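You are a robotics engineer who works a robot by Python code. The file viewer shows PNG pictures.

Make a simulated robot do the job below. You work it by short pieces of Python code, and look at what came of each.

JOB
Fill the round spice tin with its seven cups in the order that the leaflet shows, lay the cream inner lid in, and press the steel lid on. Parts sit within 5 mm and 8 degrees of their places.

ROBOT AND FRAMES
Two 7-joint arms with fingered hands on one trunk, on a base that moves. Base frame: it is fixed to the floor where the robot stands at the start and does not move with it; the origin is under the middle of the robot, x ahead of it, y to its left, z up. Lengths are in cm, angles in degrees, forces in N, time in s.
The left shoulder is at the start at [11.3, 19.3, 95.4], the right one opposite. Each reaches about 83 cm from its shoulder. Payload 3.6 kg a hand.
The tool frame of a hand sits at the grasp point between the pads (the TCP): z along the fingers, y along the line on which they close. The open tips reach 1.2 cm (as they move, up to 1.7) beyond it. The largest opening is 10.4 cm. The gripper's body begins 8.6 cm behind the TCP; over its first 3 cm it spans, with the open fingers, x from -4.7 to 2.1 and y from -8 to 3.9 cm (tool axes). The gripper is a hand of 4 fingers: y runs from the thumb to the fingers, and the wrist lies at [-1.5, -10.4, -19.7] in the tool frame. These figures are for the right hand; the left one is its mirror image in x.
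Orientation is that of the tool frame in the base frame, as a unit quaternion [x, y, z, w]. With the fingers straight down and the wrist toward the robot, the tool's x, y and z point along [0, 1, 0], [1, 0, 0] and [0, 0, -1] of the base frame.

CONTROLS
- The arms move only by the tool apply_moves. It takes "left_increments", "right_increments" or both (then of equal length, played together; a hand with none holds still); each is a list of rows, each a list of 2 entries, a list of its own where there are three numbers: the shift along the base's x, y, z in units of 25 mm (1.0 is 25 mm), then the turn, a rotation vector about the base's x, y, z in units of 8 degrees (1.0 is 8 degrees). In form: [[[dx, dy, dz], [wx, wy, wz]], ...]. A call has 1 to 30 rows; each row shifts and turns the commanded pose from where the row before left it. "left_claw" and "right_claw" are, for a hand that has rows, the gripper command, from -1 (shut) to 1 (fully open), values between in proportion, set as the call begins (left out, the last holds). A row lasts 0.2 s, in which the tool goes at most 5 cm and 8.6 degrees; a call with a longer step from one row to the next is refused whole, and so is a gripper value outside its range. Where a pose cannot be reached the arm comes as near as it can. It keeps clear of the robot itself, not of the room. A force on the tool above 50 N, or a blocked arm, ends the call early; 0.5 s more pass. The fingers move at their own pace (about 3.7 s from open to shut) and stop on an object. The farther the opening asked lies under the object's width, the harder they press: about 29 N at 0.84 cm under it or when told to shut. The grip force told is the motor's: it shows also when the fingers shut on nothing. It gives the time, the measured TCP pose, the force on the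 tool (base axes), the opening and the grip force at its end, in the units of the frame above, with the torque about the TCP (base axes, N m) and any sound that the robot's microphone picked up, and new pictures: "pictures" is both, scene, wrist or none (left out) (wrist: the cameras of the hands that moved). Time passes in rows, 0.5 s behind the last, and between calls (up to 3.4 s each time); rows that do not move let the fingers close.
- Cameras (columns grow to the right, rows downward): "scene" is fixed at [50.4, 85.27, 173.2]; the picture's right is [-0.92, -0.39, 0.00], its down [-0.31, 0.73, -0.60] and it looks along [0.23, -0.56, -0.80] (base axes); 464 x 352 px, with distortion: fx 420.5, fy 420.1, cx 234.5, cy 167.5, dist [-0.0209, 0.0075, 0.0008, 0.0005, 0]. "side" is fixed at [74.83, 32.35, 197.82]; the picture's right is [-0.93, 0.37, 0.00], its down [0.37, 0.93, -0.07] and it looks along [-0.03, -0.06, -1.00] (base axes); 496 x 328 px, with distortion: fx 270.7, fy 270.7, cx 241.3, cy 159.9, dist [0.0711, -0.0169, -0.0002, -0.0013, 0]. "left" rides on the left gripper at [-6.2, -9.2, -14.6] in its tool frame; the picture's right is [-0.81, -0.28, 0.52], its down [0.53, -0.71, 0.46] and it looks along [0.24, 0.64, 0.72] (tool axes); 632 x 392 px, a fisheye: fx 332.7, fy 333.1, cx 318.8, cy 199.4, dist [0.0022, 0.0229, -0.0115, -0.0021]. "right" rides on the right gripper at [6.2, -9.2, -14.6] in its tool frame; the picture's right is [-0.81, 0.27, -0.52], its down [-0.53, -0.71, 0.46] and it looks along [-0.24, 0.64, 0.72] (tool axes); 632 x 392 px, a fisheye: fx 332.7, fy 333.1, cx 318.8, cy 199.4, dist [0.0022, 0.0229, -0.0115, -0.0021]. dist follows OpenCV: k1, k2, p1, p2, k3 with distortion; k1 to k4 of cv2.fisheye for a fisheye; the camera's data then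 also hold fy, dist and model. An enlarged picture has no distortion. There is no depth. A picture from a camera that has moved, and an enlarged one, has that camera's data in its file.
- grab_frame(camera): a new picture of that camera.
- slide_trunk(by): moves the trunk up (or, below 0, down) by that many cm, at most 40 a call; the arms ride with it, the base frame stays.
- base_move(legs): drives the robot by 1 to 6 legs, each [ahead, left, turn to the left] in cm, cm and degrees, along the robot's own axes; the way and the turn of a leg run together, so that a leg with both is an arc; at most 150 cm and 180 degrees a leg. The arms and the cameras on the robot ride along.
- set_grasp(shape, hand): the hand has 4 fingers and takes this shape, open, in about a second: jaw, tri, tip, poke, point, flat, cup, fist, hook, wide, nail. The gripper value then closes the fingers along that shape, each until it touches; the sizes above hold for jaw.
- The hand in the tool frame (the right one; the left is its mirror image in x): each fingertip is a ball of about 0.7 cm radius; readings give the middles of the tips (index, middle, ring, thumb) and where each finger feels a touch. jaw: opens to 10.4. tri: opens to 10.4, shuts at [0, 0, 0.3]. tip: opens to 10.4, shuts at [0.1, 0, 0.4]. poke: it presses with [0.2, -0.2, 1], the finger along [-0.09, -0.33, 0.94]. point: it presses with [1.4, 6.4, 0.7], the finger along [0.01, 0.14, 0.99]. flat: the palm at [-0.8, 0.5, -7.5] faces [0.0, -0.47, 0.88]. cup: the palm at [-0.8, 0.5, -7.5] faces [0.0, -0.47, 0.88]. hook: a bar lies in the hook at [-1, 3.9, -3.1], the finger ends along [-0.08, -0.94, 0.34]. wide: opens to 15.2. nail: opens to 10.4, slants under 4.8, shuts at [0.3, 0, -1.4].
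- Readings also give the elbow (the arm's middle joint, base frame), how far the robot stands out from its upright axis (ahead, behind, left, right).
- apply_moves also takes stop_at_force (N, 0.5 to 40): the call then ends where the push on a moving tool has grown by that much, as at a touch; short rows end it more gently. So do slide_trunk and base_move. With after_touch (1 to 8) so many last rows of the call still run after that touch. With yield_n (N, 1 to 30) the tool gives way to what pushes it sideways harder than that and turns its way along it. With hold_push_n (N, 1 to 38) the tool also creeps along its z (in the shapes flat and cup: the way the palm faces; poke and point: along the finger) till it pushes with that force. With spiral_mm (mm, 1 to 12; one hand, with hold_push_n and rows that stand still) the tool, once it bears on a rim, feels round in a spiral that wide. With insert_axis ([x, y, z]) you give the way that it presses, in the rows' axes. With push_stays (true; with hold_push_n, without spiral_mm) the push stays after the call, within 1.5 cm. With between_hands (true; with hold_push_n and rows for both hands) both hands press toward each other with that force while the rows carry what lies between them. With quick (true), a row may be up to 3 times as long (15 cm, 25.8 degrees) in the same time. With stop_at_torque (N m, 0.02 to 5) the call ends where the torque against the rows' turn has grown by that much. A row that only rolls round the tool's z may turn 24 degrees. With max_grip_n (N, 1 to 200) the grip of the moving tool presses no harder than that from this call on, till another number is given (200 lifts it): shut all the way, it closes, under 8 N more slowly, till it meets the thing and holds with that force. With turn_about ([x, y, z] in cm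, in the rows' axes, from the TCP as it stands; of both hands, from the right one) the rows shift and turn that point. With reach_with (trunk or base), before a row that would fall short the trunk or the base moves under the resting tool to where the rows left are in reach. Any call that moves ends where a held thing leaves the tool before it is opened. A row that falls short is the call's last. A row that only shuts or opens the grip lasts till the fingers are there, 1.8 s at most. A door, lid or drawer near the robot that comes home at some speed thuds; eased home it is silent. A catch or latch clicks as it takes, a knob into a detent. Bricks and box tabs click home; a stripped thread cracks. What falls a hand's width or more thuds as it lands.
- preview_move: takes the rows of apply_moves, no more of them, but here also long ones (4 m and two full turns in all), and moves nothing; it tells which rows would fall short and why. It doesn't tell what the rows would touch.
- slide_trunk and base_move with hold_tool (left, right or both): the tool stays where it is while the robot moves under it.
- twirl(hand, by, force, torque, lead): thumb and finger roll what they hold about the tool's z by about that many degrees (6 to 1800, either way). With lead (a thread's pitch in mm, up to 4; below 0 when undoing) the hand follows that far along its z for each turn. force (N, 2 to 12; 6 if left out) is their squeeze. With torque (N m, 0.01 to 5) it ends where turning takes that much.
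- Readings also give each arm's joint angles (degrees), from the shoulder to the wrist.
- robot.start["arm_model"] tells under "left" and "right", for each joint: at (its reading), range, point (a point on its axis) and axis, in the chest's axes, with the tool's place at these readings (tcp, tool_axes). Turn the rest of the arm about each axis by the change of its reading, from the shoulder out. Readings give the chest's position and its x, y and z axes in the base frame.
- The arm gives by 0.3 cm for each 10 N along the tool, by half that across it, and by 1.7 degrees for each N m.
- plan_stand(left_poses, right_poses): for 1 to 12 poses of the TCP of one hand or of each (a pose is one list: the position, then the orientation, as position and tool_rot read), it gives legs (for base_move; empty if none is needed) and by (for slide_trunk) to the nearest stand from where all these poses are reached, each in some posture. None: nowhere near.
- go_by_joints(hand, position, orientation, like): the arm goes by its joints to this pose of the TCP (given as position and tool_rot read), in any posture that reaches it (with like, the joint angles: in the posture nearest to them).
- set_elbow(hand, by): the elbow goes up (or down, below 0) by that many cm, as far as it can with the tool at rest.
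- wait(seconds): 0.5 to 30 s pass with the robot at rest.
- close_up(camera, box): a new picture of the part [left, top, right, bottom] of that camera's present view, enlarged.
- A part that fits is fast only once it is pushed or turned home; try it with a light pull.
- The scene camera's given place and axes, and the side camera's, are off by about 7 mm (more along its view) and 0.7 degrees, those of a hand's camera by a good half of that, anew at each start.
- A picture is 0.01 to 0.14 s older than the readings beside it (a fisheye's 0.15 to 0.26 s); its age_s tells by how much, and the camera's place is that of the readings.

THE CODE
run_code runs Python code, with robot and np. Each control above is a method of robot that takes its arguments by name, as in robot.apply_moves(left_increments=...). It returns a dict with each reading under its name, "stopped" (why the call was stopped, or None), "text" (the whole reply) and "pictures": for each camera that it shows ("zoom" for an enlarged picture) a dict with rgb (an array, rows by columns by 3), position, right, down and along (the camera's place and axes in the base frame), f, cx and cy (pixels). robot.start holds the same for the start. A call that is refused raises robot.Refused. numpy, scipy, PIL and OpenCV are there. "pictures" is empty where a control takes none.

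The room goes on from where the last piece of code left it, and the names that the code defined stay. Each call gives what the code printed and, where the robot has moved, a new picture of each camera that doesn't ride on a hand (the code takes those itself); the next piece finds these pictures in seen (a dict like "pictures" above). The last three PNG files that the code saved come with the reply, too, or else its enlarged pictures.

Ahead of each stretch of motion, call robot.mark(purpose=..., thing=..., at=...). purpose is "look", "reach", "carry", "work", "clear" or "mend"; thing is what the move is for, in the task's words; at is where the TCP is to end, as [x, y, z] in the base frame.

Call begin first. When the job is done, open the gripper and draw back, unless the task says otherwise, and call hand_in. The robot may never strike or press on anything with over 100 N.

Request:
begin()

```text
The code runs in /workdir/runs/start0.
t: 0.0
left_position: [39.18, 31.72, 110.19]
left_tool_rot: [0.708, 0.707, 0.0, -0.001]
left_contact_force: [0.3, -0.5, 0.1]
left_wrist_torque: [-0.02, 0.02, 0.05]
left_gripper_width: 10.36
left_gripper_force: 0.1
left_shape: jaw
left_fingertips: [[-0.56, 5.85, 0.34], [1.11, 5.87, 0.43], [2.76, 5.95, -0.03], [0.07, -5.85, 0.14]]
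left_joint angles: [54.7, 119.4, 36.1, 105.2, 118.7, -92.2, 30.5]
left_elbow: [9.29, 45.64, 112.15]
right_position: [41.3, -7.75, 107.81]
right_tool_rot: [0.707, 0.707, 0.0, 0.0]
right_contact_force: [-0.3, -0.6, -0.6]
right_wrist_torque: [-0.02, 0.0, -0.01]
right_gripper_width: 10.42
right_gripper_force: 0.0
right_shape: jaw
right_fingertips: [[0.59, 5.71, 0.37], [-1.15, 5.92, 0.45], [-2.75, 5.91, -0.03], [0.0, -5.93, 0.17]]
right_joint angles: [167.0, 33.1, -62.9, 110.8, -80.1, 115.2, -100.1]
right_elbow: [32.76, -34.39, 112.93]
trunk travel left (down, up): [-18.4, 35.2]
robot x, y, heading: [0.16, 0.04, 0.1]
stands out: [48.9, 29.8, 53.3, 41.3]
chest position: [9.94, 0.04, 96.7]
chest axes: [[0.7622, 0.0, -0.6474], [0.0, 1.0, 0.0], [0.6474, 0.0, 0.7622]]
at 0 s; pictures: scene, side
```

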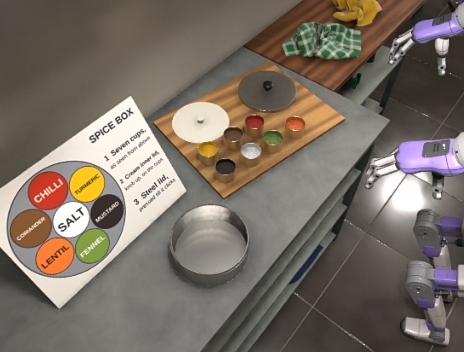

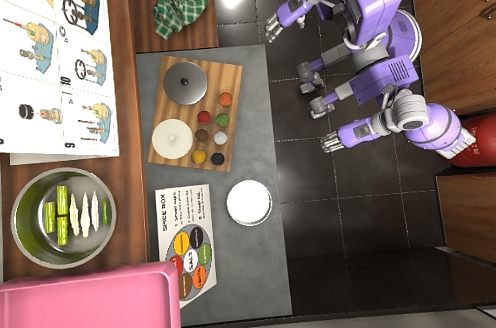

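```python
from PIL import Image
import json
print(robot.start.keys())
for k,v in robot.start['pictures'].items():
    print(k,{a:b for a,b in v.items() if a!='rgb'})
print(json.dumps(robot.start['arm_model']) if not isinstance(robot.start['arm_model'],str) else robot.start['arm_model'])
Z={}
def zoom(cam,box,name):
    r=robot.close_up(camera=cam,box=box)
    p=r['pictures']['zoom']
    Z[name]=p
    Image.fromarray(p['rgb']).save(name+'.png')
    print(name,p['rgb'].shape,{a:b for a,b in p.items() if a!='rgb'})
    return p
zoom('scene',[0,90,200,310],'leaf')
zoom('scene',[150,55,350,205],'board')
zoom('side',[140,50,260,180],'board2')
```

```text
dict_keys(['stopped', 'text', 't', 'left_position', 'left_tool_rot', 'left_contact_force', 'left_wrist_torque', 'left_gripper_width', 'left_gripper_force', 'left_shape', 'left_fingertips', 'left_joint angles', 'left_elbow', 'right_position', 'right_tool_rot', 'right_contact_force', 'right_wrist_torque', 'right_gripper_width', 'right_gripper_force', 'right_shape', 'right_fingertips', 'right_joint angles', 'right_elbow', 'trunk travel left (down, up)', 'robot x, y, heading', 'stands out', 'chest position', 'chest axes', 'pictures', 'arm_model'])
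scene {'position': array([ 50.4 ,  85.27, 173.2 ]), 'right': array([-0.9223, -0.3865,  0.    ]), 'down': array([-0.3081,  0.735 , -0.604 ]), 'along': array([ 0.2335, -0.5571, -0.797 ]), 'f': 420.5, 'cx': 234.5, 'cy': 167.5, 'fy': 420.1, 'dist': array([-0.0209,  0.0075,  0.0008,  0.0005,  0.    ]), 'model': 'radial', 'age_s': 0.107}
right {'position': array([ 32.02,  -1.36, 122.51]), 'right': array([ 0.2747, -0.8101,  0.5178]), 'down': array([-0.7129, -0.533 , -0.4557]), 'along': array([ 0.6452, -0.244 , -0.724 ]), 'f': 332.7, 'cx': 318.8, 'cy': 199.4, 'fy': 333.1, 'dist': array([ 0.0022,  0.0229, -0.0115, -0.0021]), 'model': 'fisheye', 'age_s': 0.18}
left {'position': array([ 29.89,  25.41, 124.89]), 'right': array([-0.2761, -0.8102, -0.5169]), 'down': array([-0.7133,  0.5332, -0.4548]), 'along': array([ 0.6441,  0.2431, -0.7252]), 'f': 332.7, 'cx': 318.8, 'cy': 199.4, 'fy': 333.1, 'dist': array([ 0.0022,  0.0229, -0.0115, -0.0021]), 'model': 'fisheye', 'age_s': 0.194}
side {'position': array([ 74.83,  32.35, 197.82]), 'right': array([-0.9286,  0.3711,  0.    ]), 'down': array([ 0.3702,  0.9264, -0.0692]), 'along': array([-0.0257, -0.0643, -0.9976]), 'f': 270.7, 'cx': 241.3, 'cy': 159.9, 'fy': 270.7, 'dist': array([ 0.0711, -0.0169, -0.0002, -0.0013,  0.    ]), 'model': 'radial', 'age_s': 0.091}
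{"left": {"at": [54.75, 119.43, 36.08, 105.21, 118.75, -92.2, 30.54], "range": [[-66.0, 170.0], [-23.0, 147.0], [-147.0, 147.0], [2.0, 144.0], [-164.0, 164.0], [-115.0, 115.0], [-172.0, 172.0]], "point": [[2.0, 12.46, 0.0], [2.0, 19.26, 0.0], [-1.76, 27.41, 2.65], [-10.38, 45.59, 11.64], [-10.08, 43.14, 20.98], [-7.12, 33.2, 37.59], [-1.75, 33.2, 36.39]], "axis": [[0.0, -1.0, 0.0], [0.5772, 0.0, 0.8166], [0.4012, -0.871, -0.2836], [0.9147, 0.3971, 0.0747], [-0.1511, 0.5077, -0.8482], [-0.1114, -0.8613, -0.4957], [-0.9757, 0.0001, 0.2191]], "slides": [false, false, false, false, false, false, false], "tcp": [13.61, 31.7, 29.32], "tool_axes": [[0.0001, 1.0, 0.0], [0.7622, -0.0001, 0.6474], [0.6474, -0.0001, -0.7622]]}, "right": {"at": [167.05, 33.06, -62.91, 110.81, -80.05, 115.16, -100.11], "range": [[-66.0, 170.0], [-23.0, 147.0], [-147.0, 147.0], [2.0, 144.0], [-164.0, 164.0], [-115.0, 115.0], [-172.0, 172.0]], "point": [[2.0, -12.46, 0.0], [2.0, -19.26, 0.0], [3.76, -24.37, 7.64], [6.88, -34.11, 27.16], [3.55, -26.61, 32.27], [-3.89, -9.15, 37.12], [1.48, -9.15, 35.92]], "axis": [[0.0, -1.0, 0.0], [0.9746, 0.0, -0.2241], [0.1878, -0.5455, 0.8168], [-0.9233, -0.3816, -0.0426], [-0.3798, 0.8913, 0.2477], [-0.2153, 0.1753, -0.9607], [0.9758, -0.0003, -0.2187]], "slides": [false, false, false, false, false, false, false], "tcp": [16.84, -7.66, 28.85], "tool_axes": [[0.0003, 1.0, -0.0002], [0.7619, -0.0001, 0.6477], [0.6477, -0.0004, -0.7619]]}}
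leaf (354, 464, 3) {'position': array([ 50.4 ,  85.27, 173.2 ]), 'right': array([-0.9223, -0.3865,  0.    ]), 'down': array([-0.3081,  0.735 , -0.604 ]), 'along': array([ 0.2335, -0.5571, -0.797 ]), 'f': 671.8, 'cx': 393.9, 'cy': 124.9, 'age_s': 0.107}
board (354, 464, 3) {'position': array([ 50.4 ,  85.27, 173.2 ]), 'right': array([-0.9223, -0.3865,  0.    ]), 'down': array([-0.3081,  0.735 , -0.604 ]), 'along': array([ 0.2335, -0.5571, -0.797 ]), 'f': 972.8, 'cx': 196.1, 'cy': 264.4, 'age_s': 0.107}
board2 (324, 496, 3) {'position': array([ 74.83,  32.35, 197.82]), 'right': array([-0.9286,  0.3711,  0.    ]), 'down': array([ 0.3702,  0.9264, -0.0692]), 'along': array([-0.0257, -0.0643, -0.9976]), 'f': 682.1, 'cx': 350.5, 'cy': 273.7, 'age_s': 0.091}
at 0 s; pictures: leaf.png, board.png, board2.png
```

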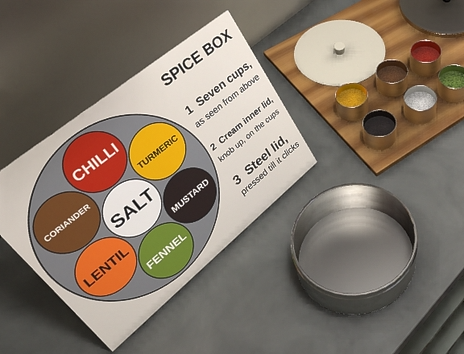

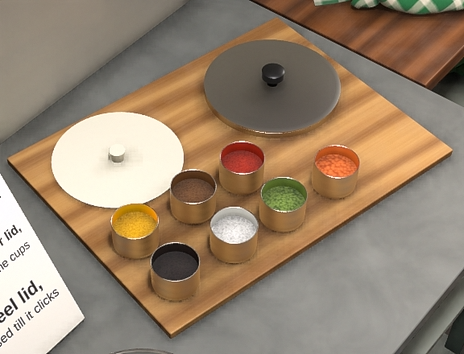

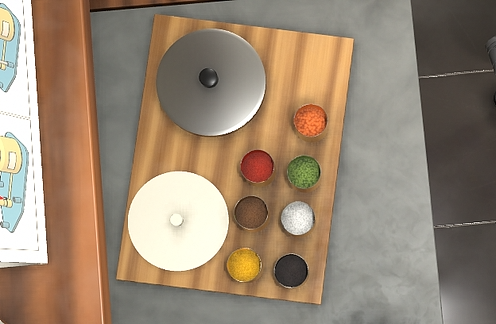

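```python
def zoom(cam,box,name,scale=2):
    r=robot.close_up(camera=cam,box=box)
    p=r['pictures']['zoom']
    Z[name]=p
    im=Image.fromarray(p['rgb'])
    im.resize((im.width*scale,im.height*scale),Image.BICUBIC).save(name+'.png')
    print(name,p['rgb'].shape,p['f'],p['cx'],p['cy'])
    return p
zoom('scene',[150,195,270,295],'tin_sc')
zoom('side',[205,172,295,232],'tin_sd')
zoom('side',[110,175,290,315],'leaf_sd')
```

```text
tin_sc (354, 464, 3) 1485.0 318.7 -97.2
tin_sd (324, 496, 3) 1470.8 200.7 -65.8
leaf_sd (324, 496, 3) 641.2 343.1 -35.3
at 0 s; pictures: tin_sc.png, tin_sd.png, leaf_sd.png
```

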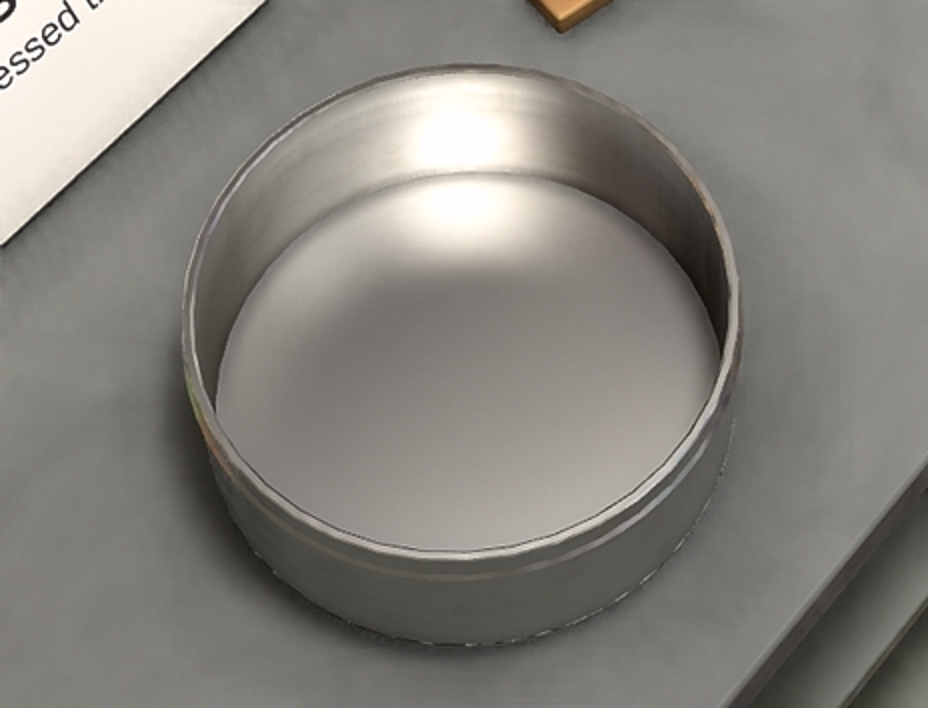

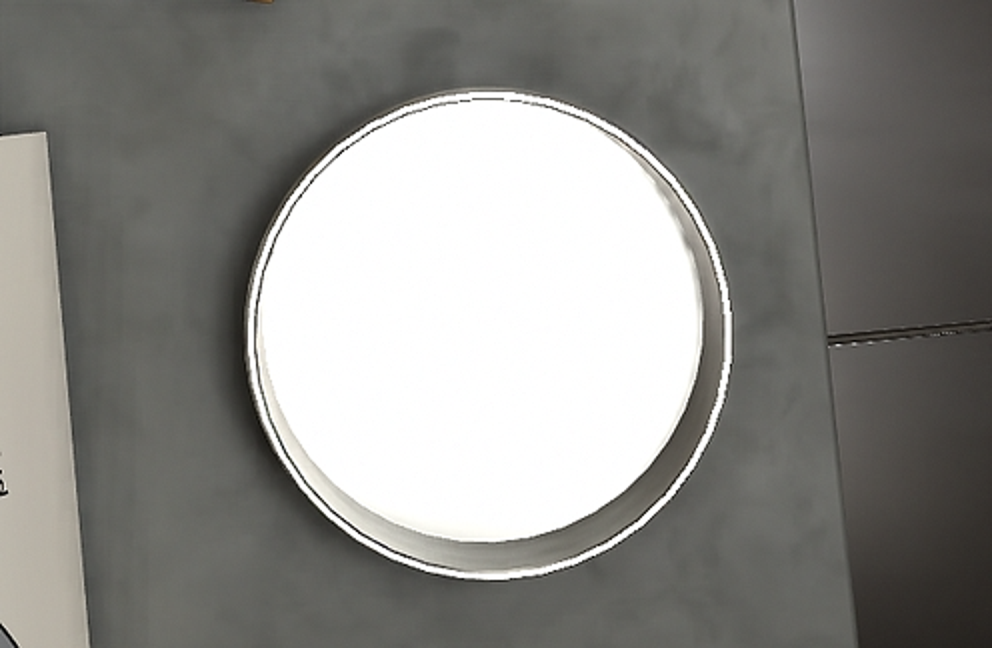

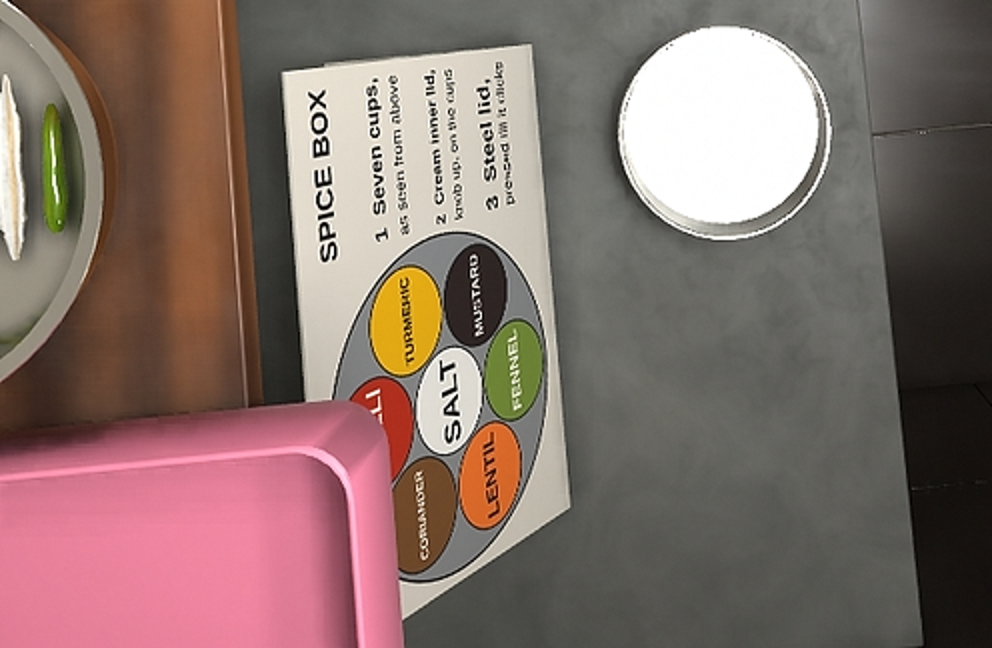

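```python
zoom('scene',[190,105,310,185],'cups_sc')
zoom('side',[180,88,250,170],'cups_sd')
zoom('scene',[165,62,305,152],'lids_sc')
```

```text
cups_sc (354, 464, 3) 1625.0 172.0 264.4
cups_sd (324, 496, 3) 1075.7 351.8 284.2
lids_sc (354, 464, 3) 1390.1 230.4 377.7
at 0 s; pictures: cups_sc.png, cups_sd.png, lids_sc.png
```

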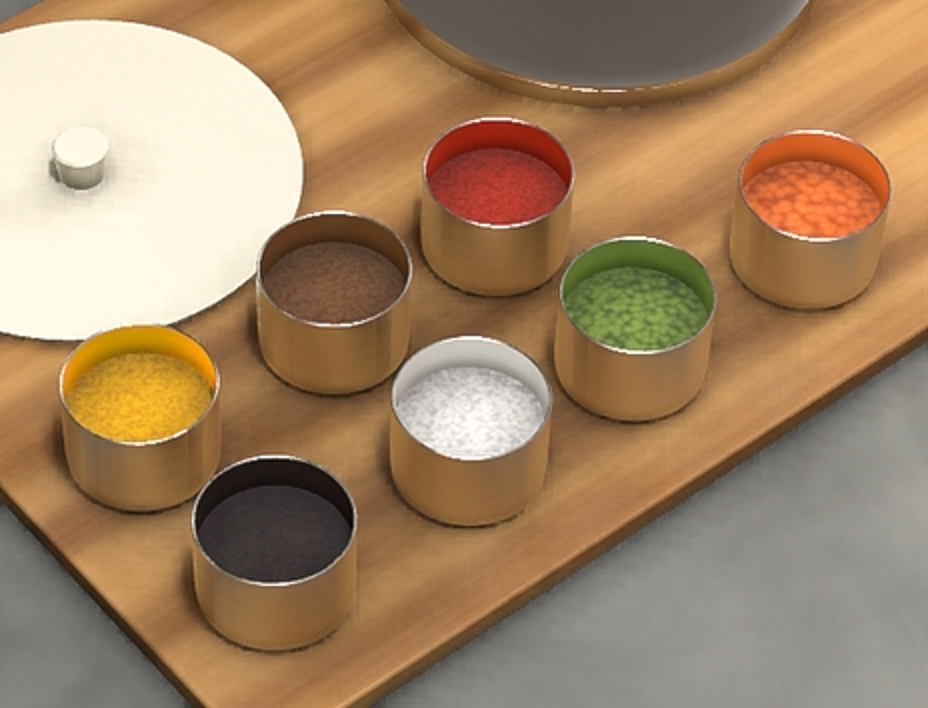

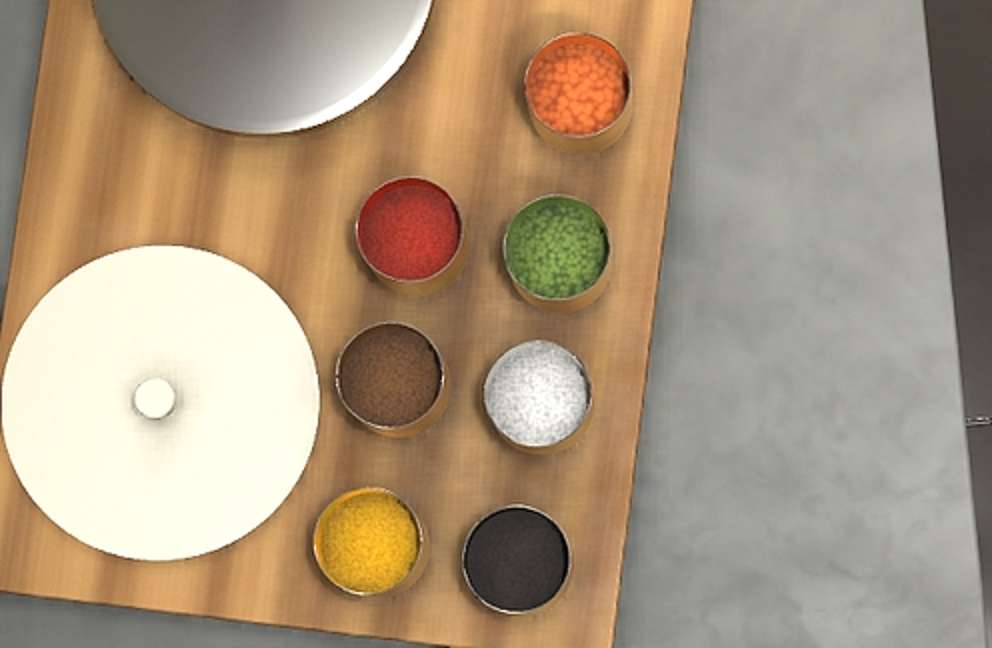

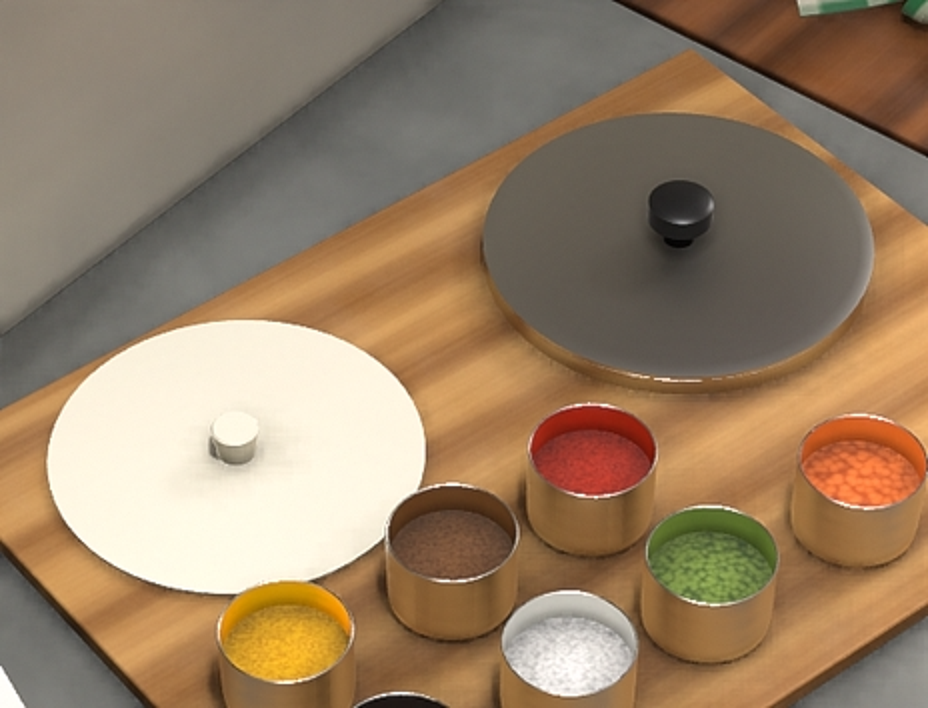

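```python
import cv2
from scipy.spatial.transform import Rotation as R
def ray(p,u,v,scale=1):
    u=(u+0.5)/scale-0.5; v=(v+0.5)/scale-0.5
    fy=p.get('fy',p['f'])
    if 'dist' in p and p.get('model') in('fisheye','radial'):
        K=np.array([[p['f'],0,p['cx']],[0,fy,p['cy']],[0,0,1]])
        pt=np.array([[[u,v]]],float)
        if p['model']=='fisheye': x,y=cv2.fisheye.undistortPoints(pt,K,np.array(p['dist']))[0,0]
        else: x,y=cv2.undistortPoints(pt,K,np.array(p['dist']))[0,0]
    else:
        x=(u-p['cx'])/p['f']; y=(v-p['cy'])/fy
    d=x*np.array(p['right'])+y*np.array(p['down'])+np.array(p['along'])
    return np.array(p['position'],float),d/np.linalg.norm(d)
def tri(*rays):
    A=np.zeros((3,3));b=np.zeros(3)
    for o,d in rays:
        M=np.eye(3)-np.outer(d,d);A+=M;b+=M@o
    X=np.linalg.solve(A,b)
    return X,[round(float(np.linalg.norm(np.cross(X-o,d))),2) for o,d in rays]
def onz(r,z):
    o,d=r;return o+d*(z-o[2])/d[2]
np.set_printoptions(precision=2,suppress=True)
sc={'chilli':(498,172),'lentil':(814,185),'fennel':(638,295),'coriander':(335,268),'salt':(471,399),'turmeric':(140,384),'mustard':(274,521)}
sd={'chilli':(409,229),'lentil':(577,84),'fennel':(556,247),'coriander':(390,375),'salt':(537,393),'turmeric':(366,541),'mustard':(516,558)}
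for k in sc:
    print(k,*tri(ray(Z['cups_sc'],*sc[k],2),ray(Z['cups_sd'],*sd[k],2)))
print('creamknob',*tri(ray(Z['cups_sc'],80,147,2),ray(Z['cups_sd'],154,398,2)))
print('creamlid',*tri(ray(Z['lids_sc'],237,455,2),ray(Z['cups_sd'],160,402,2)))
print('steelknob',*tri(ray(Z['lids_sc'],681,202,2),ray(Z['board2'],208,77.5)))
print('steellid',*tri(ray(Z['lids_sc'],678,245,2),ray(Z['board2'],211,82)))
print('tin rim',*tri(ray(Z['tin_sc'],462,312,2),ray(Z['tin_sd'],489,336,2)))
print('board corner',*tri(ray(Z['board'],171,334),ray(Z['board2'],321,303)))
print('board corner',*tri(ray(Z['board'],452,150),ray(Z['board2'],353,38)))
print('board corner',*tri(ray(Z['board'],7,159),ray(Z['board2'],117,279)))
print('board corner',*tri(ray(Z['board'],277,18),ray(Z['board2'],155,14)))
print('leaf TR',*tri(ray(Z['leaf'],227,11),ray(Z['leaf_sd'],281,72,2)))
print('leaf BR',*tri(ray(Z['leaf'],317,165),ray(Z['leaf_sd'],531,44,2)))
print('leaf BL',*tri(ray(Z['leaf'],112,350),ray(Z['leaf_sd'],571,507,2)))
P0=robot.start['pictures']
print('table corner',*tri(ray(P0['scene'],390,121),ray(P0['side'],264,44)))
Image.fromarray(P0['left']['rgb']).save('l.png');Image.fromarray(P0['right']['rgb']).save('r.png')
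Image.fromarray(P0['side']['rgb']).resize((992,656)).save('s.png')
```

```text
chilli [79.68  0.63 78.77] [0.39, 0.39]
lentil [67.88 -3.58 78.71] [0.39, 0.39]
fennel [72.38  4.65 78.8 ] [0.41, 0.41]
coriander [83.64  7.97 78.93] [0.4, 0.4]
salt [76.41 11.93 78.78] [0.39, 0.39]
turmeric [88.22 16.1  78.81] [0.43, 0.43]
mustard [80.9  20.1  78.83] [0.36, 0.36]
creamknob [96.82  3.66 76.24] [0.39, 0.39]
creamlid [96.93  3.54 74.25] [0.41, 0.41]
steelknob [ 82.03 -17.89  77.93] [0.42, 0.42]
steellid [ 82.05 -18.2   74.76] [0.38, 0.38]
tin rim [75.13 43.13 80.13] [0.39, 0.39]
board corner [78.32 27.23 74.4 ] [0.28, 0.28]
board corner [ 54.46 -16.61  73.75] [0.38, 0.38]
board corner [111.06   9.41  74.24] [0.32, 0.32]
board corner [ 87.24 -35.    73.15] [0.4, 0.4]
leaf TR [104.23  24.57 101.09] [0.37, 0.37]
leaf BR [89.45 28.83 72.68] [0.38, 0.38]
leaf BL [101.72  70.61  74.26] [0.11, 0.11]
table corner [ 40.54 -23.24  71.65] [0.5, 0.5]
at 0 s; pictures: l.png, r.png, s.png
```

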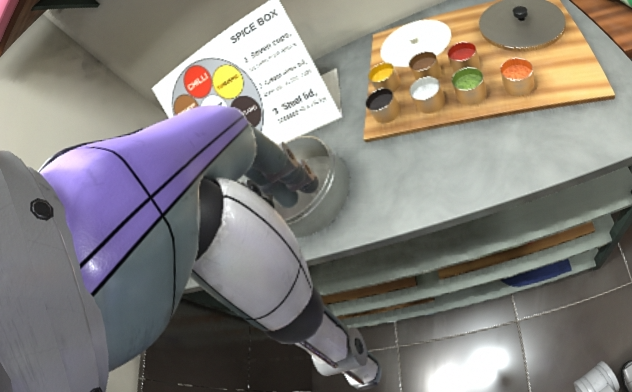

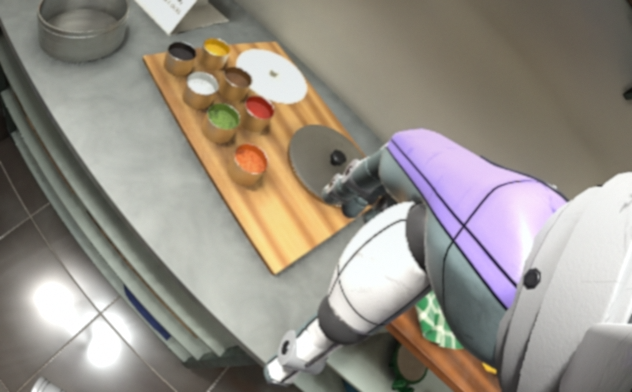

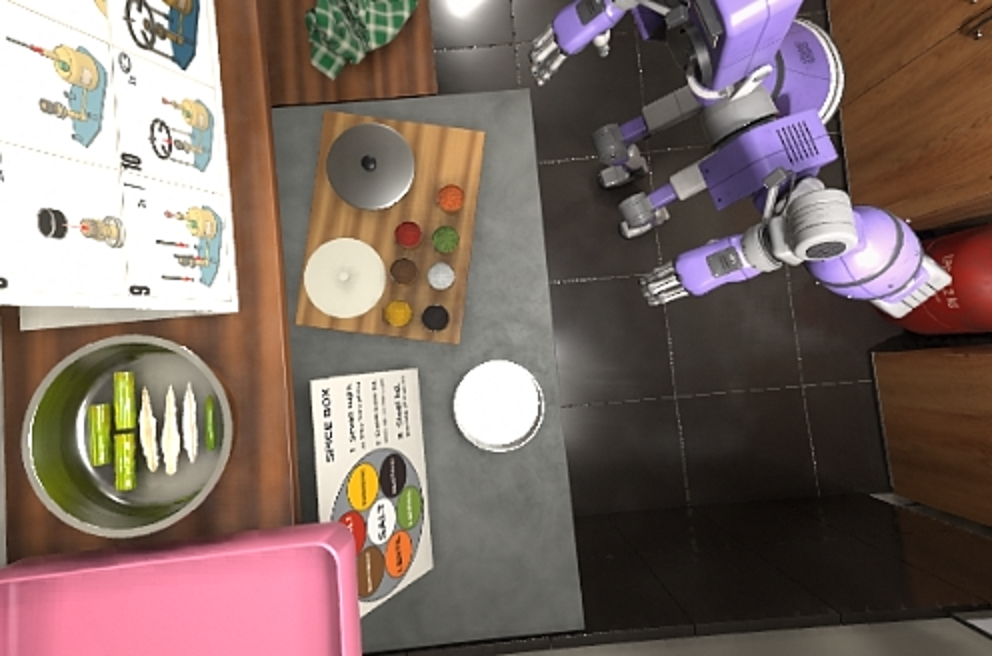

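```python
zoom('left',[355,10,545,130],'cups_l')
zoom('right',[140,30,360,195],'cups_r')
zoom('right',[25,0,145,75],'tin_r')
for n in ['cups_l','cups_r','tin_r']: print({a:b for a,b in Z[n].items() if a!='rgb'})
```

```text
cups_l (632, 632, 3) 776.8 -86.2 698.5
cups_r (632, 632, 3) 796.5 523.3 568.8
tin_r (632, 632, 3) 741.4 1080.7 842.5
{'position': array([ 29.89,  25.41, 124.89]), 'right': array([-0.28, -0.81, -0.52]), 'down': array([-0.71,  0.53, -0.45]), 'along': array([ 0.64,  0.24, -0.73]), 'f': 776.8, 'cx': -86.2, 'cy': 698.5, 'age_s': 0.194}
{'position': array([ 32.02,  -1.36, 122.51]), 'right': array([ 0.27, -0.81,  0.52]), 'down': array([-0.71, -0.53, -0.46]), 'along': array([ 0.65, -0.24, -0.72]), 'f': 796.5, 'cx': 523.3, 'cy': 568.8, 'age_s': 0.18}
{'position': array([ 32.02,  -1.36, 122.51]), 'right': array([ 0.27, -0.81,  0.52]), 'down': array([-0.71, -0.53, -0.46]), 'along': array([ 0.65, -0.24, -0.72]), 'f': 741.4, 'cx': 1080.7, 'cy': 842.5, 'age_s': 0.18}
at 0 s; pictures: cups_l.png, cups_r.png, tin_r.png
```

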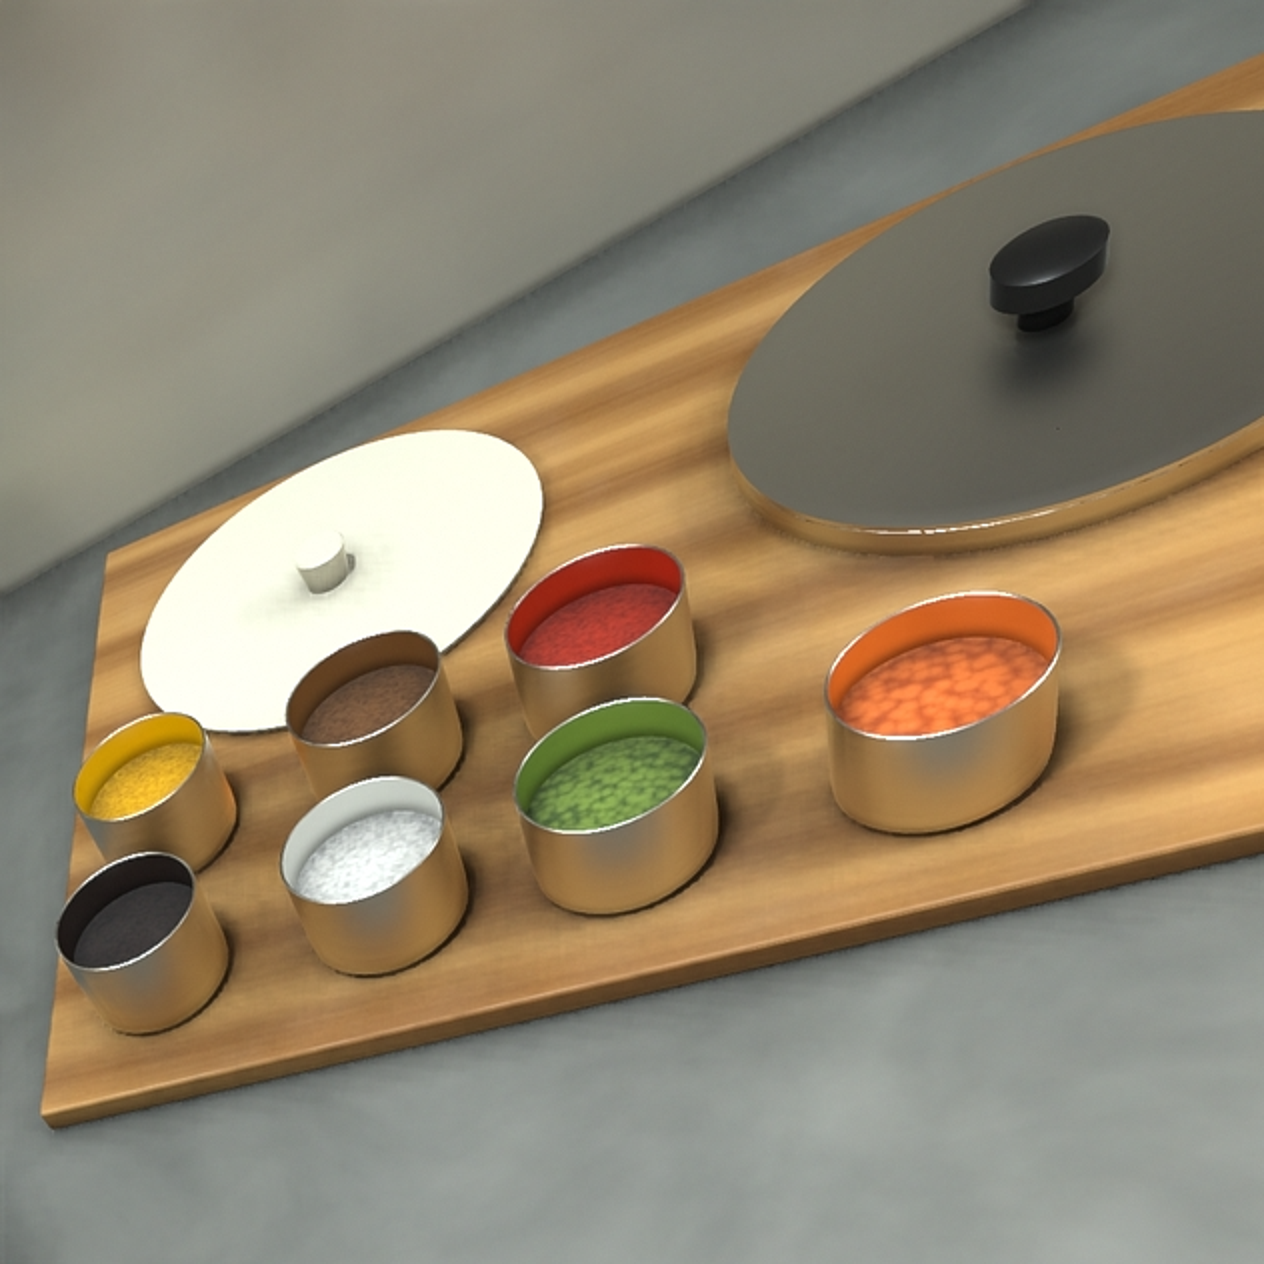

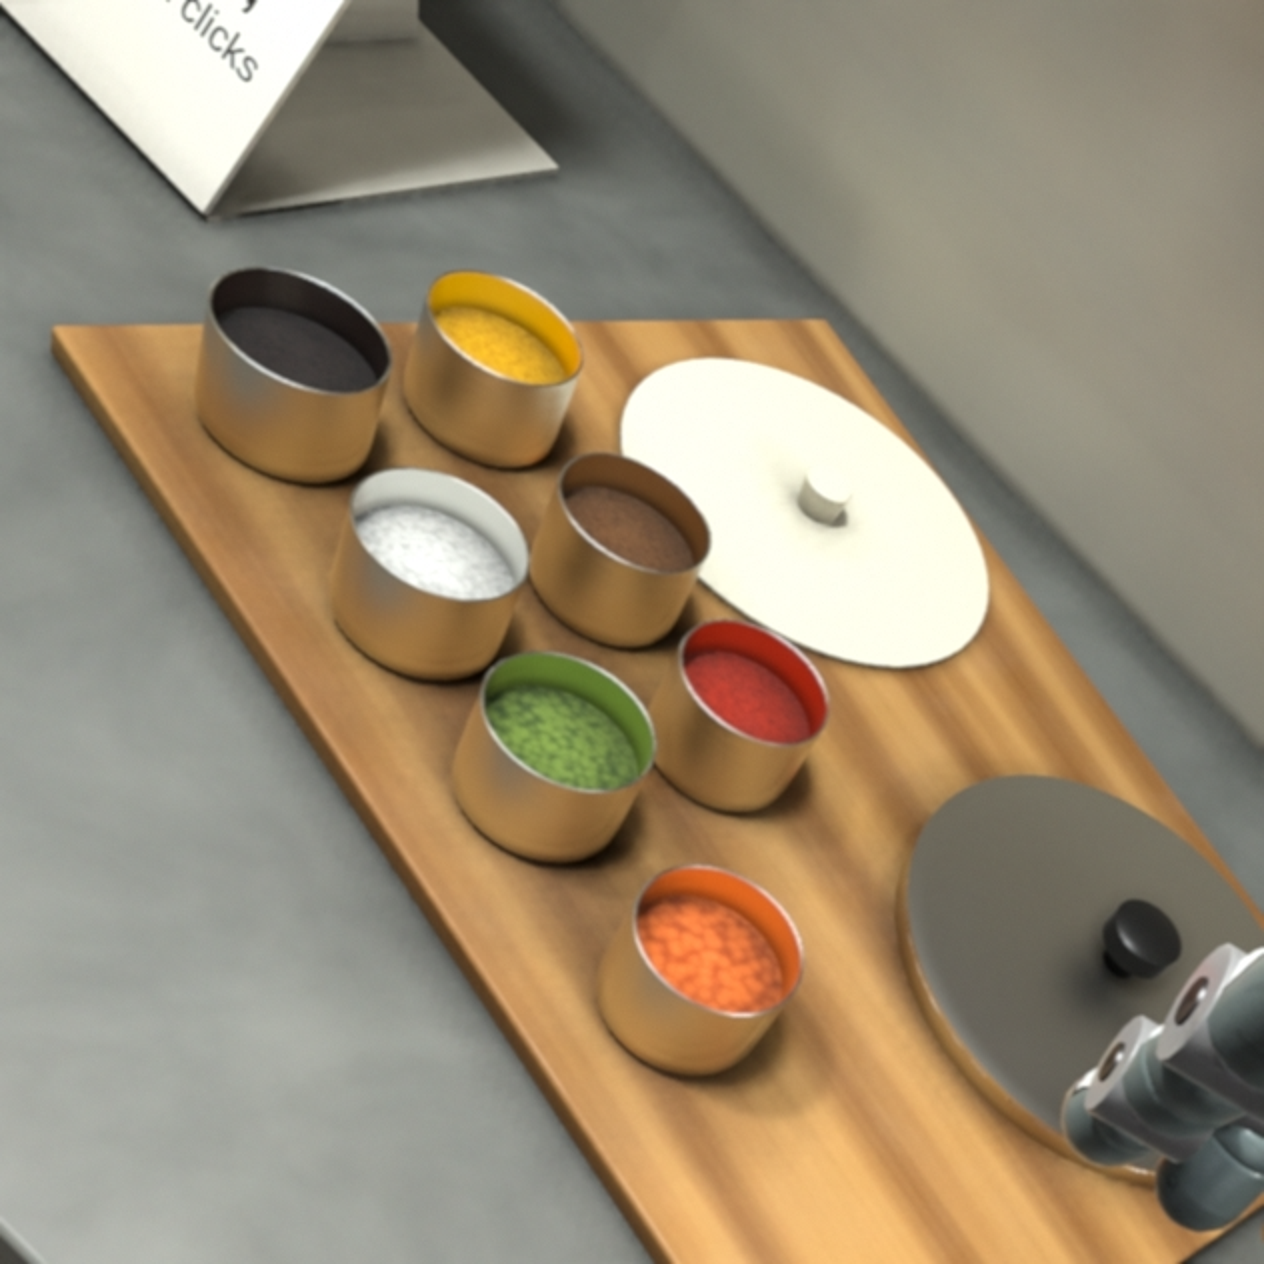

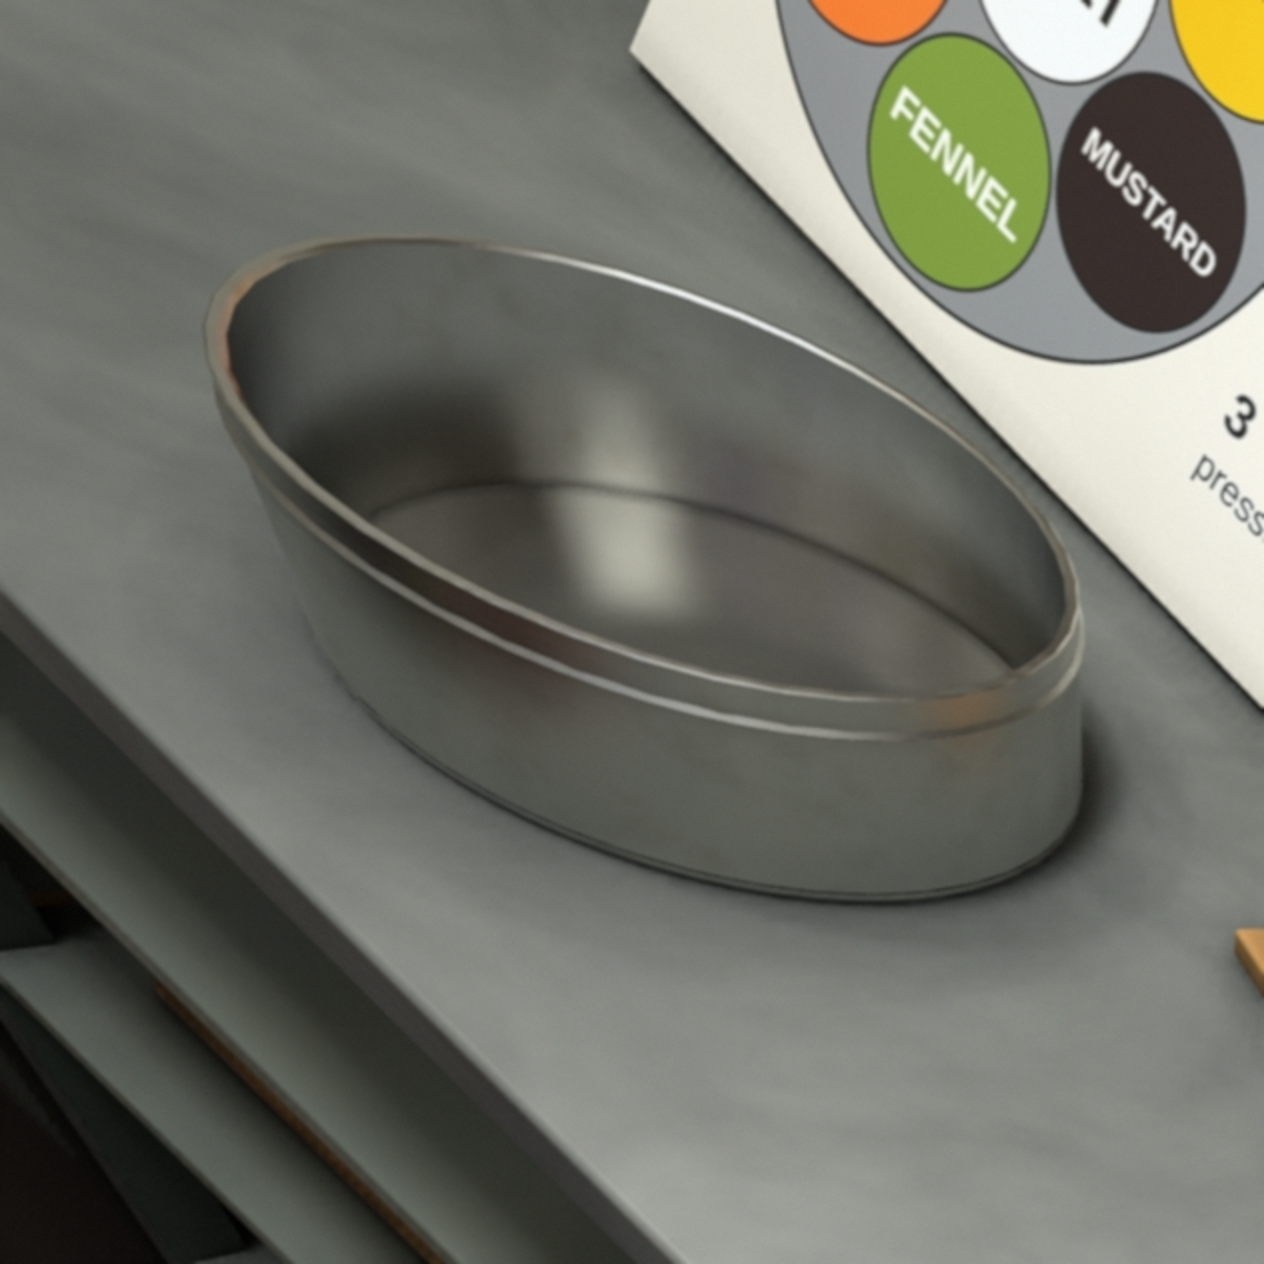

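```python
from scipy.optimize import least_squares
CAM={'cups_sc':'scene','lids_sc':'scene','tin_sc':'scene','board':'scene','leaf':'scene','cups_sd':'side','tin_sd':'side','board2':'side','leaf_sd':'side','cups_l':'left','cups_r':'right','tin_r':'right'}
ERR={c:np.zeros(6) for c in['scene','side','left','right']}
def corr(p,e):
    M=np.array([p['right'],p['down'],p['along']],float).T
    U,_,Vt=np.linalg.svd(M);M=U@Vt
    M2=M@R.from_rotvec(np.radians(e[3:])).as_matrix()
    q=dict(p);q['position']=np.array(p['position'])+M@e[:3];q['right'],q['down'],q['along']=M2.T
    return q
def proj(p,X):
    X=np.atleast_2d(X);M=np.array([p['right'],p['down'],p['along']]);c=(X-p['position'])@M.T
    fy=p.get('fy',p['f'])
    if p.get('model')=='fisheye':
        r=np.hypot(c[:,0],c[:,1]);th=np.arctan2(r,c[:,2]);k=p['dist']
        td=th*(1+k[0]*th**2+k[1]*th**4+k[2]*th**6+k[3]*th**8)
        x=c[:,0]/r*td;y=c[:,1]/r*td
    else:
        x=c[:,0]/c[:,2];y=c[:,1]/c[:,2]
        if p.get('model')=='radial':
            k=p['dist'];r2=x*x+y*y;s=1+k[0]*r2+k[1]*r2*r2
            x,y=x*s+2*k[2]*x*y+k[3]*(r2+2*x*x),y*s+k[2]*(r2+2*y*y)+2*k[3]*x*y
    return np.c_[p['f']*x+p['cx'],fy*y+p['cy']]
TH=np.linspace(0,2*np.pi,181)
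def circ(c,r): return np.c_[c[0]+r*np.cos(TH),c[1]+r*np.sin(TH),np.full(len(TH),c[2])]
def cdist(p,c,r,pts):
    Q=proj(p,circ(c,r));A=Q[:-1];D=Q[1:]-A;Mi=A+D/2
    i=np.argmin(((pts[:,None]-Mi[None])**2).sum(2),1)
    d=D[i]/np.linalg.norm(D[i],axis=1)[:,None];w=pts-A[i]
    return d[:,0]*w[:,1]-d[:,1]*w[:,0]
def s2(pts,s=2): return (np.array(pts,float)+0.5)/s-0.5
OBS=[]
def ob(im,c,pts,s=2): OBS.append((im,c,s2(pts,s)))
# outer rims of cups
ob('cups_sc','chilli',[(422,170),(575,174),(497,116),(500,228)])
ob('cups_sc','lentil',[(737,180),(892,190),(808,129),(820,241)])
ob('cups_sc','fennel',[(559,291),(717,298),(634,236),(642,354)])
ob('cups_sc','coriander',[(256,268),(413,268),(335,210),(335,326)])
ob('cups_sc','salt',[(390,397),(552,401),(469,336),(473,461)])
ob('cups_sc','turmeric',[(59,386),(221,382),(143,323),(137,445)])
ob('cups_sc','mustard',[(191,521),(357,520),(275,455),(273,586)])
for k,(u,v) in sd.items(): ob('cups_sd',k,[(u-53.5,v),(u+53.5,v),(u,v-53),(u,v+53)])
ob('cups_l','lentil',[(825,698),(1062,634),(985,591),(900,740)])
ob('cups_l','fennel',[(514,790),(708,738),(645,697),(572,832)])
ob('cups_l','chilli',[(505,636),(686,578),(635,544),(552,670)])
ob('cups_l','salt',[(280,865),(444,815),(392,776),(330,905)])
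ob('cups_l','coriander',[(286,714),(442,661),(400,629),(327,746)])
ob('cups_l','mustard',[(57,936),(197,885),(155,852),(98,970)])
ob('cups_l','turmeric',[(74,795),(208,738),(172,712),(108,823)])
ob('cups_r','mustard',[(208,302),(391,358),(258,266),(342,395)])
ob('cups_r','turmeric',[(427,298),(583,355),(468,269),(541,386)])
ob('cups_r','salt',[(349,510),(530,560),(408,467),(470,602)])
ob('cups_r','coriander',[(558,485),(711,540),(602,451),(667,574)])
ob('cups_r','fennel',[(480,699),(657,745),(540,651),(598,793)])
ob('cups_r','chilli',[(678,657),(830,708),(725,618),(783,746)])
ob('cups_r','lentil',[(634,918),(804,962),(698,863),(740,1017)])
# bottoms
ob('cups_sc','mustard_b',[(273,648),(220,630),(325,630)])
ob('cups_sc','salt_b',[(470,525)]);ob('cups_sc','fennel_b',[(636,420)]);ob('cups_sc','lentil_b',[(810,307)]);ob('cups_sc','chilli_b',[(497,294)])
ob('cups_l','lentil_b',[(912,831)]);ob('cups_l','fennel_b',[(603,912)]);ob('cups_l','salt_b',[(368,974)]);ob('cups_l','mustard_b',[(140,1032)])
ob('cups_r','lentil_b',[(695,1074)]);ob('cups_r','fennel_b',[(556,860)]);ob('cups_r','salt_b',[(440,678)]);ob('cups_r','mustard_b',[(315,481)])
# tin
ob('tin_sc','tin_o',[(182,320),(742,302),(470,63),(455,561)])
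ob('tin_sc','tin_i',[(194,320),(729,302),(455,551)])
ob('tin_sd','tin_o',[(244,336),(735,334),(489,88),(489,582)])
ob('tin_sd','tin_i',[(256,336),(724,334),(489,99),(489,571)])
ob('tin_r','tin_o',[(203,330),(400,233),(1083,612),(900,703)])
ob('tin_r','tin_i',[(228,335),(1064,600),(900,692)])
ob('tin_sc','tin_f',[(470,171),(217,400),(330,213),(620,212),(700,300)])
ob('tin_sd','tin_f',[(702,322),(485,542)])
ob('tin_r','tin_f',[(520,482),(400,503),(800,535),(1000,653)])
ob('tin_sc','tin_b',[(460,646),(300,598),(640,590)])
ob('tin_r','tin_b',[(870,902),(600,842),(1060,838),(420,752)])
# lids
ob('lids_sc','cream',[(48,458),(427,451),(243,319),(200,590)])
ob('cups_sd','cream',[(2,402),(320,402),(161,245),(160,560)])
ob('cups_l','cream',[(141,655),(543,495),(445,430),(245,731)])
ob('cups_r','cream',[(621,435),(715,358),(989,585),(895,666)])
ob('lids_sc','steel',[(483,236),(874,252),(665,112),(690,380)])
ob('cups_l','steel',[(728,430),(925,532),(1240,111),(900,222)])
ob('cups_r','steel',[(1030,774),(908,900)])
ob('board2','steel',[(157,82),(266,82),(211,28),(211,136)],1)
ob('lids_sc','steel_b',[(688,393)]);ob('cups_l','steel_b',[(925,556)])
ob('lids_sc','sknob',[(649,201),(714,203),(680,180),(682,224)])
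ob('cups_l','sknob',[(989,270),(1110,233),(1080,215),(1020,288)])
ob('cups_r','sknob',[(1135,899),(1181,944)])
ob('lids_sc','sknob_b',[(682,240)]);ob('cups_l','sknob_b',[(1020,315)])
ob('cups_sc','cknob',[(53,148),(108,146),(81,127),(79,167)])
ob('cups_sd','cknob',[(135,398),(173,398),(154,379),(154,417)])
ob('cups_l','cknob',[(310,570),(345,543)])
PTS=[('bc0','board',(171,333),1),('bc0','board2',(321,303),1),('bc0','cups_l',(41,1112),2),('bc0','cups_r',(54,326),2),('bc0','tin_r',(1237,930),2),('bc0','tin_sc',(559,19),2),
('bc1','board',(452,150),1),('bc1','board2',(353,38),1),
('bc2','board',(7,159),1),('bc2','board2',(117,279),1),('bc2','cups_l',(107,554),2),('bc2','cups_r',(827,319),2),
('bc3','lids_sc',(692,50),2),('bc3','board2',(155,14),1),
('lbr','tin_sc',(3,245),2),('lbr','tin_sd',(46,132),2),('lbr','cups_r',(205,211),2),
('lbl','leaf',(112,350),1),('lbl','leaf_sd',(571,507),2),('lbl','tin_r',(630,49),2)]
CUPS=list(sc)
par={}
for k in CUPS: par[k]=tri(ray(Z['cups_sc'],*sc[k],2),ray(Z['cups_sd'],*sd[k],2))[0][:2]
par.update(zc=[78.8],rc=[2.95],zb=[74.],tin=[75.1,43.1],zt=[80.1],ro=[9.8],ri=[9.4],zf=[73.3],ztab=[73.],cream=[96.9,3.5],zcream=[74.3],rcream=[9.1],steel=[82,-18],zsteel=[75.5],rsteel=[10.],zsk=[78.],zskb=[77.],rsk=[1.5],zck=[76.2],rck=[1.1],
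 bc0=[78.3,27.2],bc1=[54.5,-16.6],bc2=[111,9.4],bc3=[87.2,-35],lbr=[89.4,28.8],lbl=[101.7,70.6],zl=[73.2])
for c in ERR: par['e_'+c]=np.zeros(6)
par={k:np.array(v,float) for k,v in par.items()}
def getc(P,n):
    g=lambda k:P[k][0]
    if n in CUPS: return [*P[n],g('zc')],g('rc')
    if n[:-2] in CUPS and n.endswith('_b'): return [*P[n[:-2]],g('zb')],g('rc')
    return {'tin_o':([*P['tin'],g('zt')],g('ro')),'tin_i':([*P['tin'],g('zt')],g('ri')),'tin_f':([*P['tin'],g('zf')],g('ri')),'tin_b':([*P['tin'],g('ztab')],g('ro')),
     'cream':([*P['cream'],g('zcream')],g('rcream')),'steel':([*P['steel'],g('zsteel')],g('rsteel')),'steel_b':([*P['steel'],g('zb')],g('rsteel')),
     'sknob':([*P['steel'],g('zsk')],g('rsk')),'sknob_b':([*P['steel'],g('zskb')],g('rsk')),'cknob':([*P['cream'],g('zck')],g('rck'))}[n]
def resid(P):
    cams={n:corr(Z[n],P['e_'+CAM[n]]) for n in CAM}
    out=[]
    for im,c,pts in OBS:
        out.append(cdist(cams[im],*getc(P,c),pts)/0.7)
    for n,im,uv,s in PTS:
        X=[*P[n],P['zb'][0] if n[0]=='b' else P['zl'][0]]
        out.append((proj(cams[im],X)[0]-s2(uv,s))/1.0)
    for c in ERR:
        s=0.5 if c in('scene','side') else 0.28
        out.append(P['e_'+c]/np.array([s,s,s*1.4,s,s,s]))
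    return np.concatenate(out)
def solve(par,resid,keys=None):
    keys=keys or list(par);sz=[len(par[k]) for k in keys];ix=np.cumsum([0]+sz)
    def un(x):
        P=dict(par);P.update({k:x[ix[i]:ix[i+1]] for i,k in enumerate(keys)});return P
    s=least_squares(lambda x:resid(un(x)),np.concatenate([par[k] for k in keys]),loss='soft_l1')
    sd_=np.sqrt(np.diag(np.linalg.pinv(s.jac.T@s.jac)))
    return un(s.x),{k:sd_[ix[i]:ix[i+1]] for i,k in enumerate(keys)},s
par,SD,s=solve(par,resid)
print(np.sqrt(np.mean(s.fun**2)),np.abs(s.fun).max())
for k in par: print(k,par[k],SD[k])
```

```text
11.875922888518806 145.31976091570095
chilli [78.34  2.37] [0.51 0.32]
lentil [66.97 -1.63] [0.45 0.32]
fennel [71.36  6.26] [0.47 0.3 ]
coriander [82.24  9.37] [0.53 0.31]
salt [75.26 13.3 ] [0.49 0.29]
turmeric [86.63 17.26] [0.55 0.31]
mustard [79.66 21.15] [0.51 0.29]
zc [82.93] [0.54]
rc [2.91] [0.02]
zb [79.09] [0.56]
tin [74.22 43.29] [0.49 0.33]
zt [84.67] [0.52]
ro [9.33] [0.07]
ri [8.9] [0.06]
zf [77.98] [0.56]
ztab [77.85] [0.56]
cream [94.81  5.22] [0.61 0.35]
zcream [79.03] [0.58]
rcream [8.81] [0.07]
steel [ 80.37 -15.4 ] [0.54 0.4 ]
zsteel [79.9] [0.57]
rsteel [9.69] [0.08]
zsk [82.36] [0.56]
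zskb [81.38] [0.56]
rsk [1.61] [0.02]
zck [80.47] [0.57]
rck [1.08] [0.03]
bc0 [77.12 28.07] [0.5 0.3]
bc1 [ 53.98 -13.52] [0.44 0.42]
bc2 [108.3  10.7] [0.7  0.38]
bc3 [ 85.08 -30.83] [0.59 0.53]
lbr [87.89 29.66] [0.58 0.33]
lbl [100.    69.94] [0.67 0.5 ]
zl [77.99] [0.59]
e_scene [-0.59 -0.32  0.36  0.46  0.43  0.16] [0.51 0.38 0.49 0.12 0.17 0.18]
e_side [ 0.35 -0.11 -0.   -0.04  0.54  0.4 ] [0.5  0.38 0.49 0.19 0.26 0.21]
e_left [-0.    0.34  0.73  0.   -0.2   0.01] [0.21 0.31 0.42 0.15 0.15 0.16]
e_right [ 0.29 -0.02 -0.35  0.32 -0.41 -0.18] [0.32 0.23 0.41 0.17 0.14 0.15]
at 0 s; pictures: none, as the robot has not moved
```

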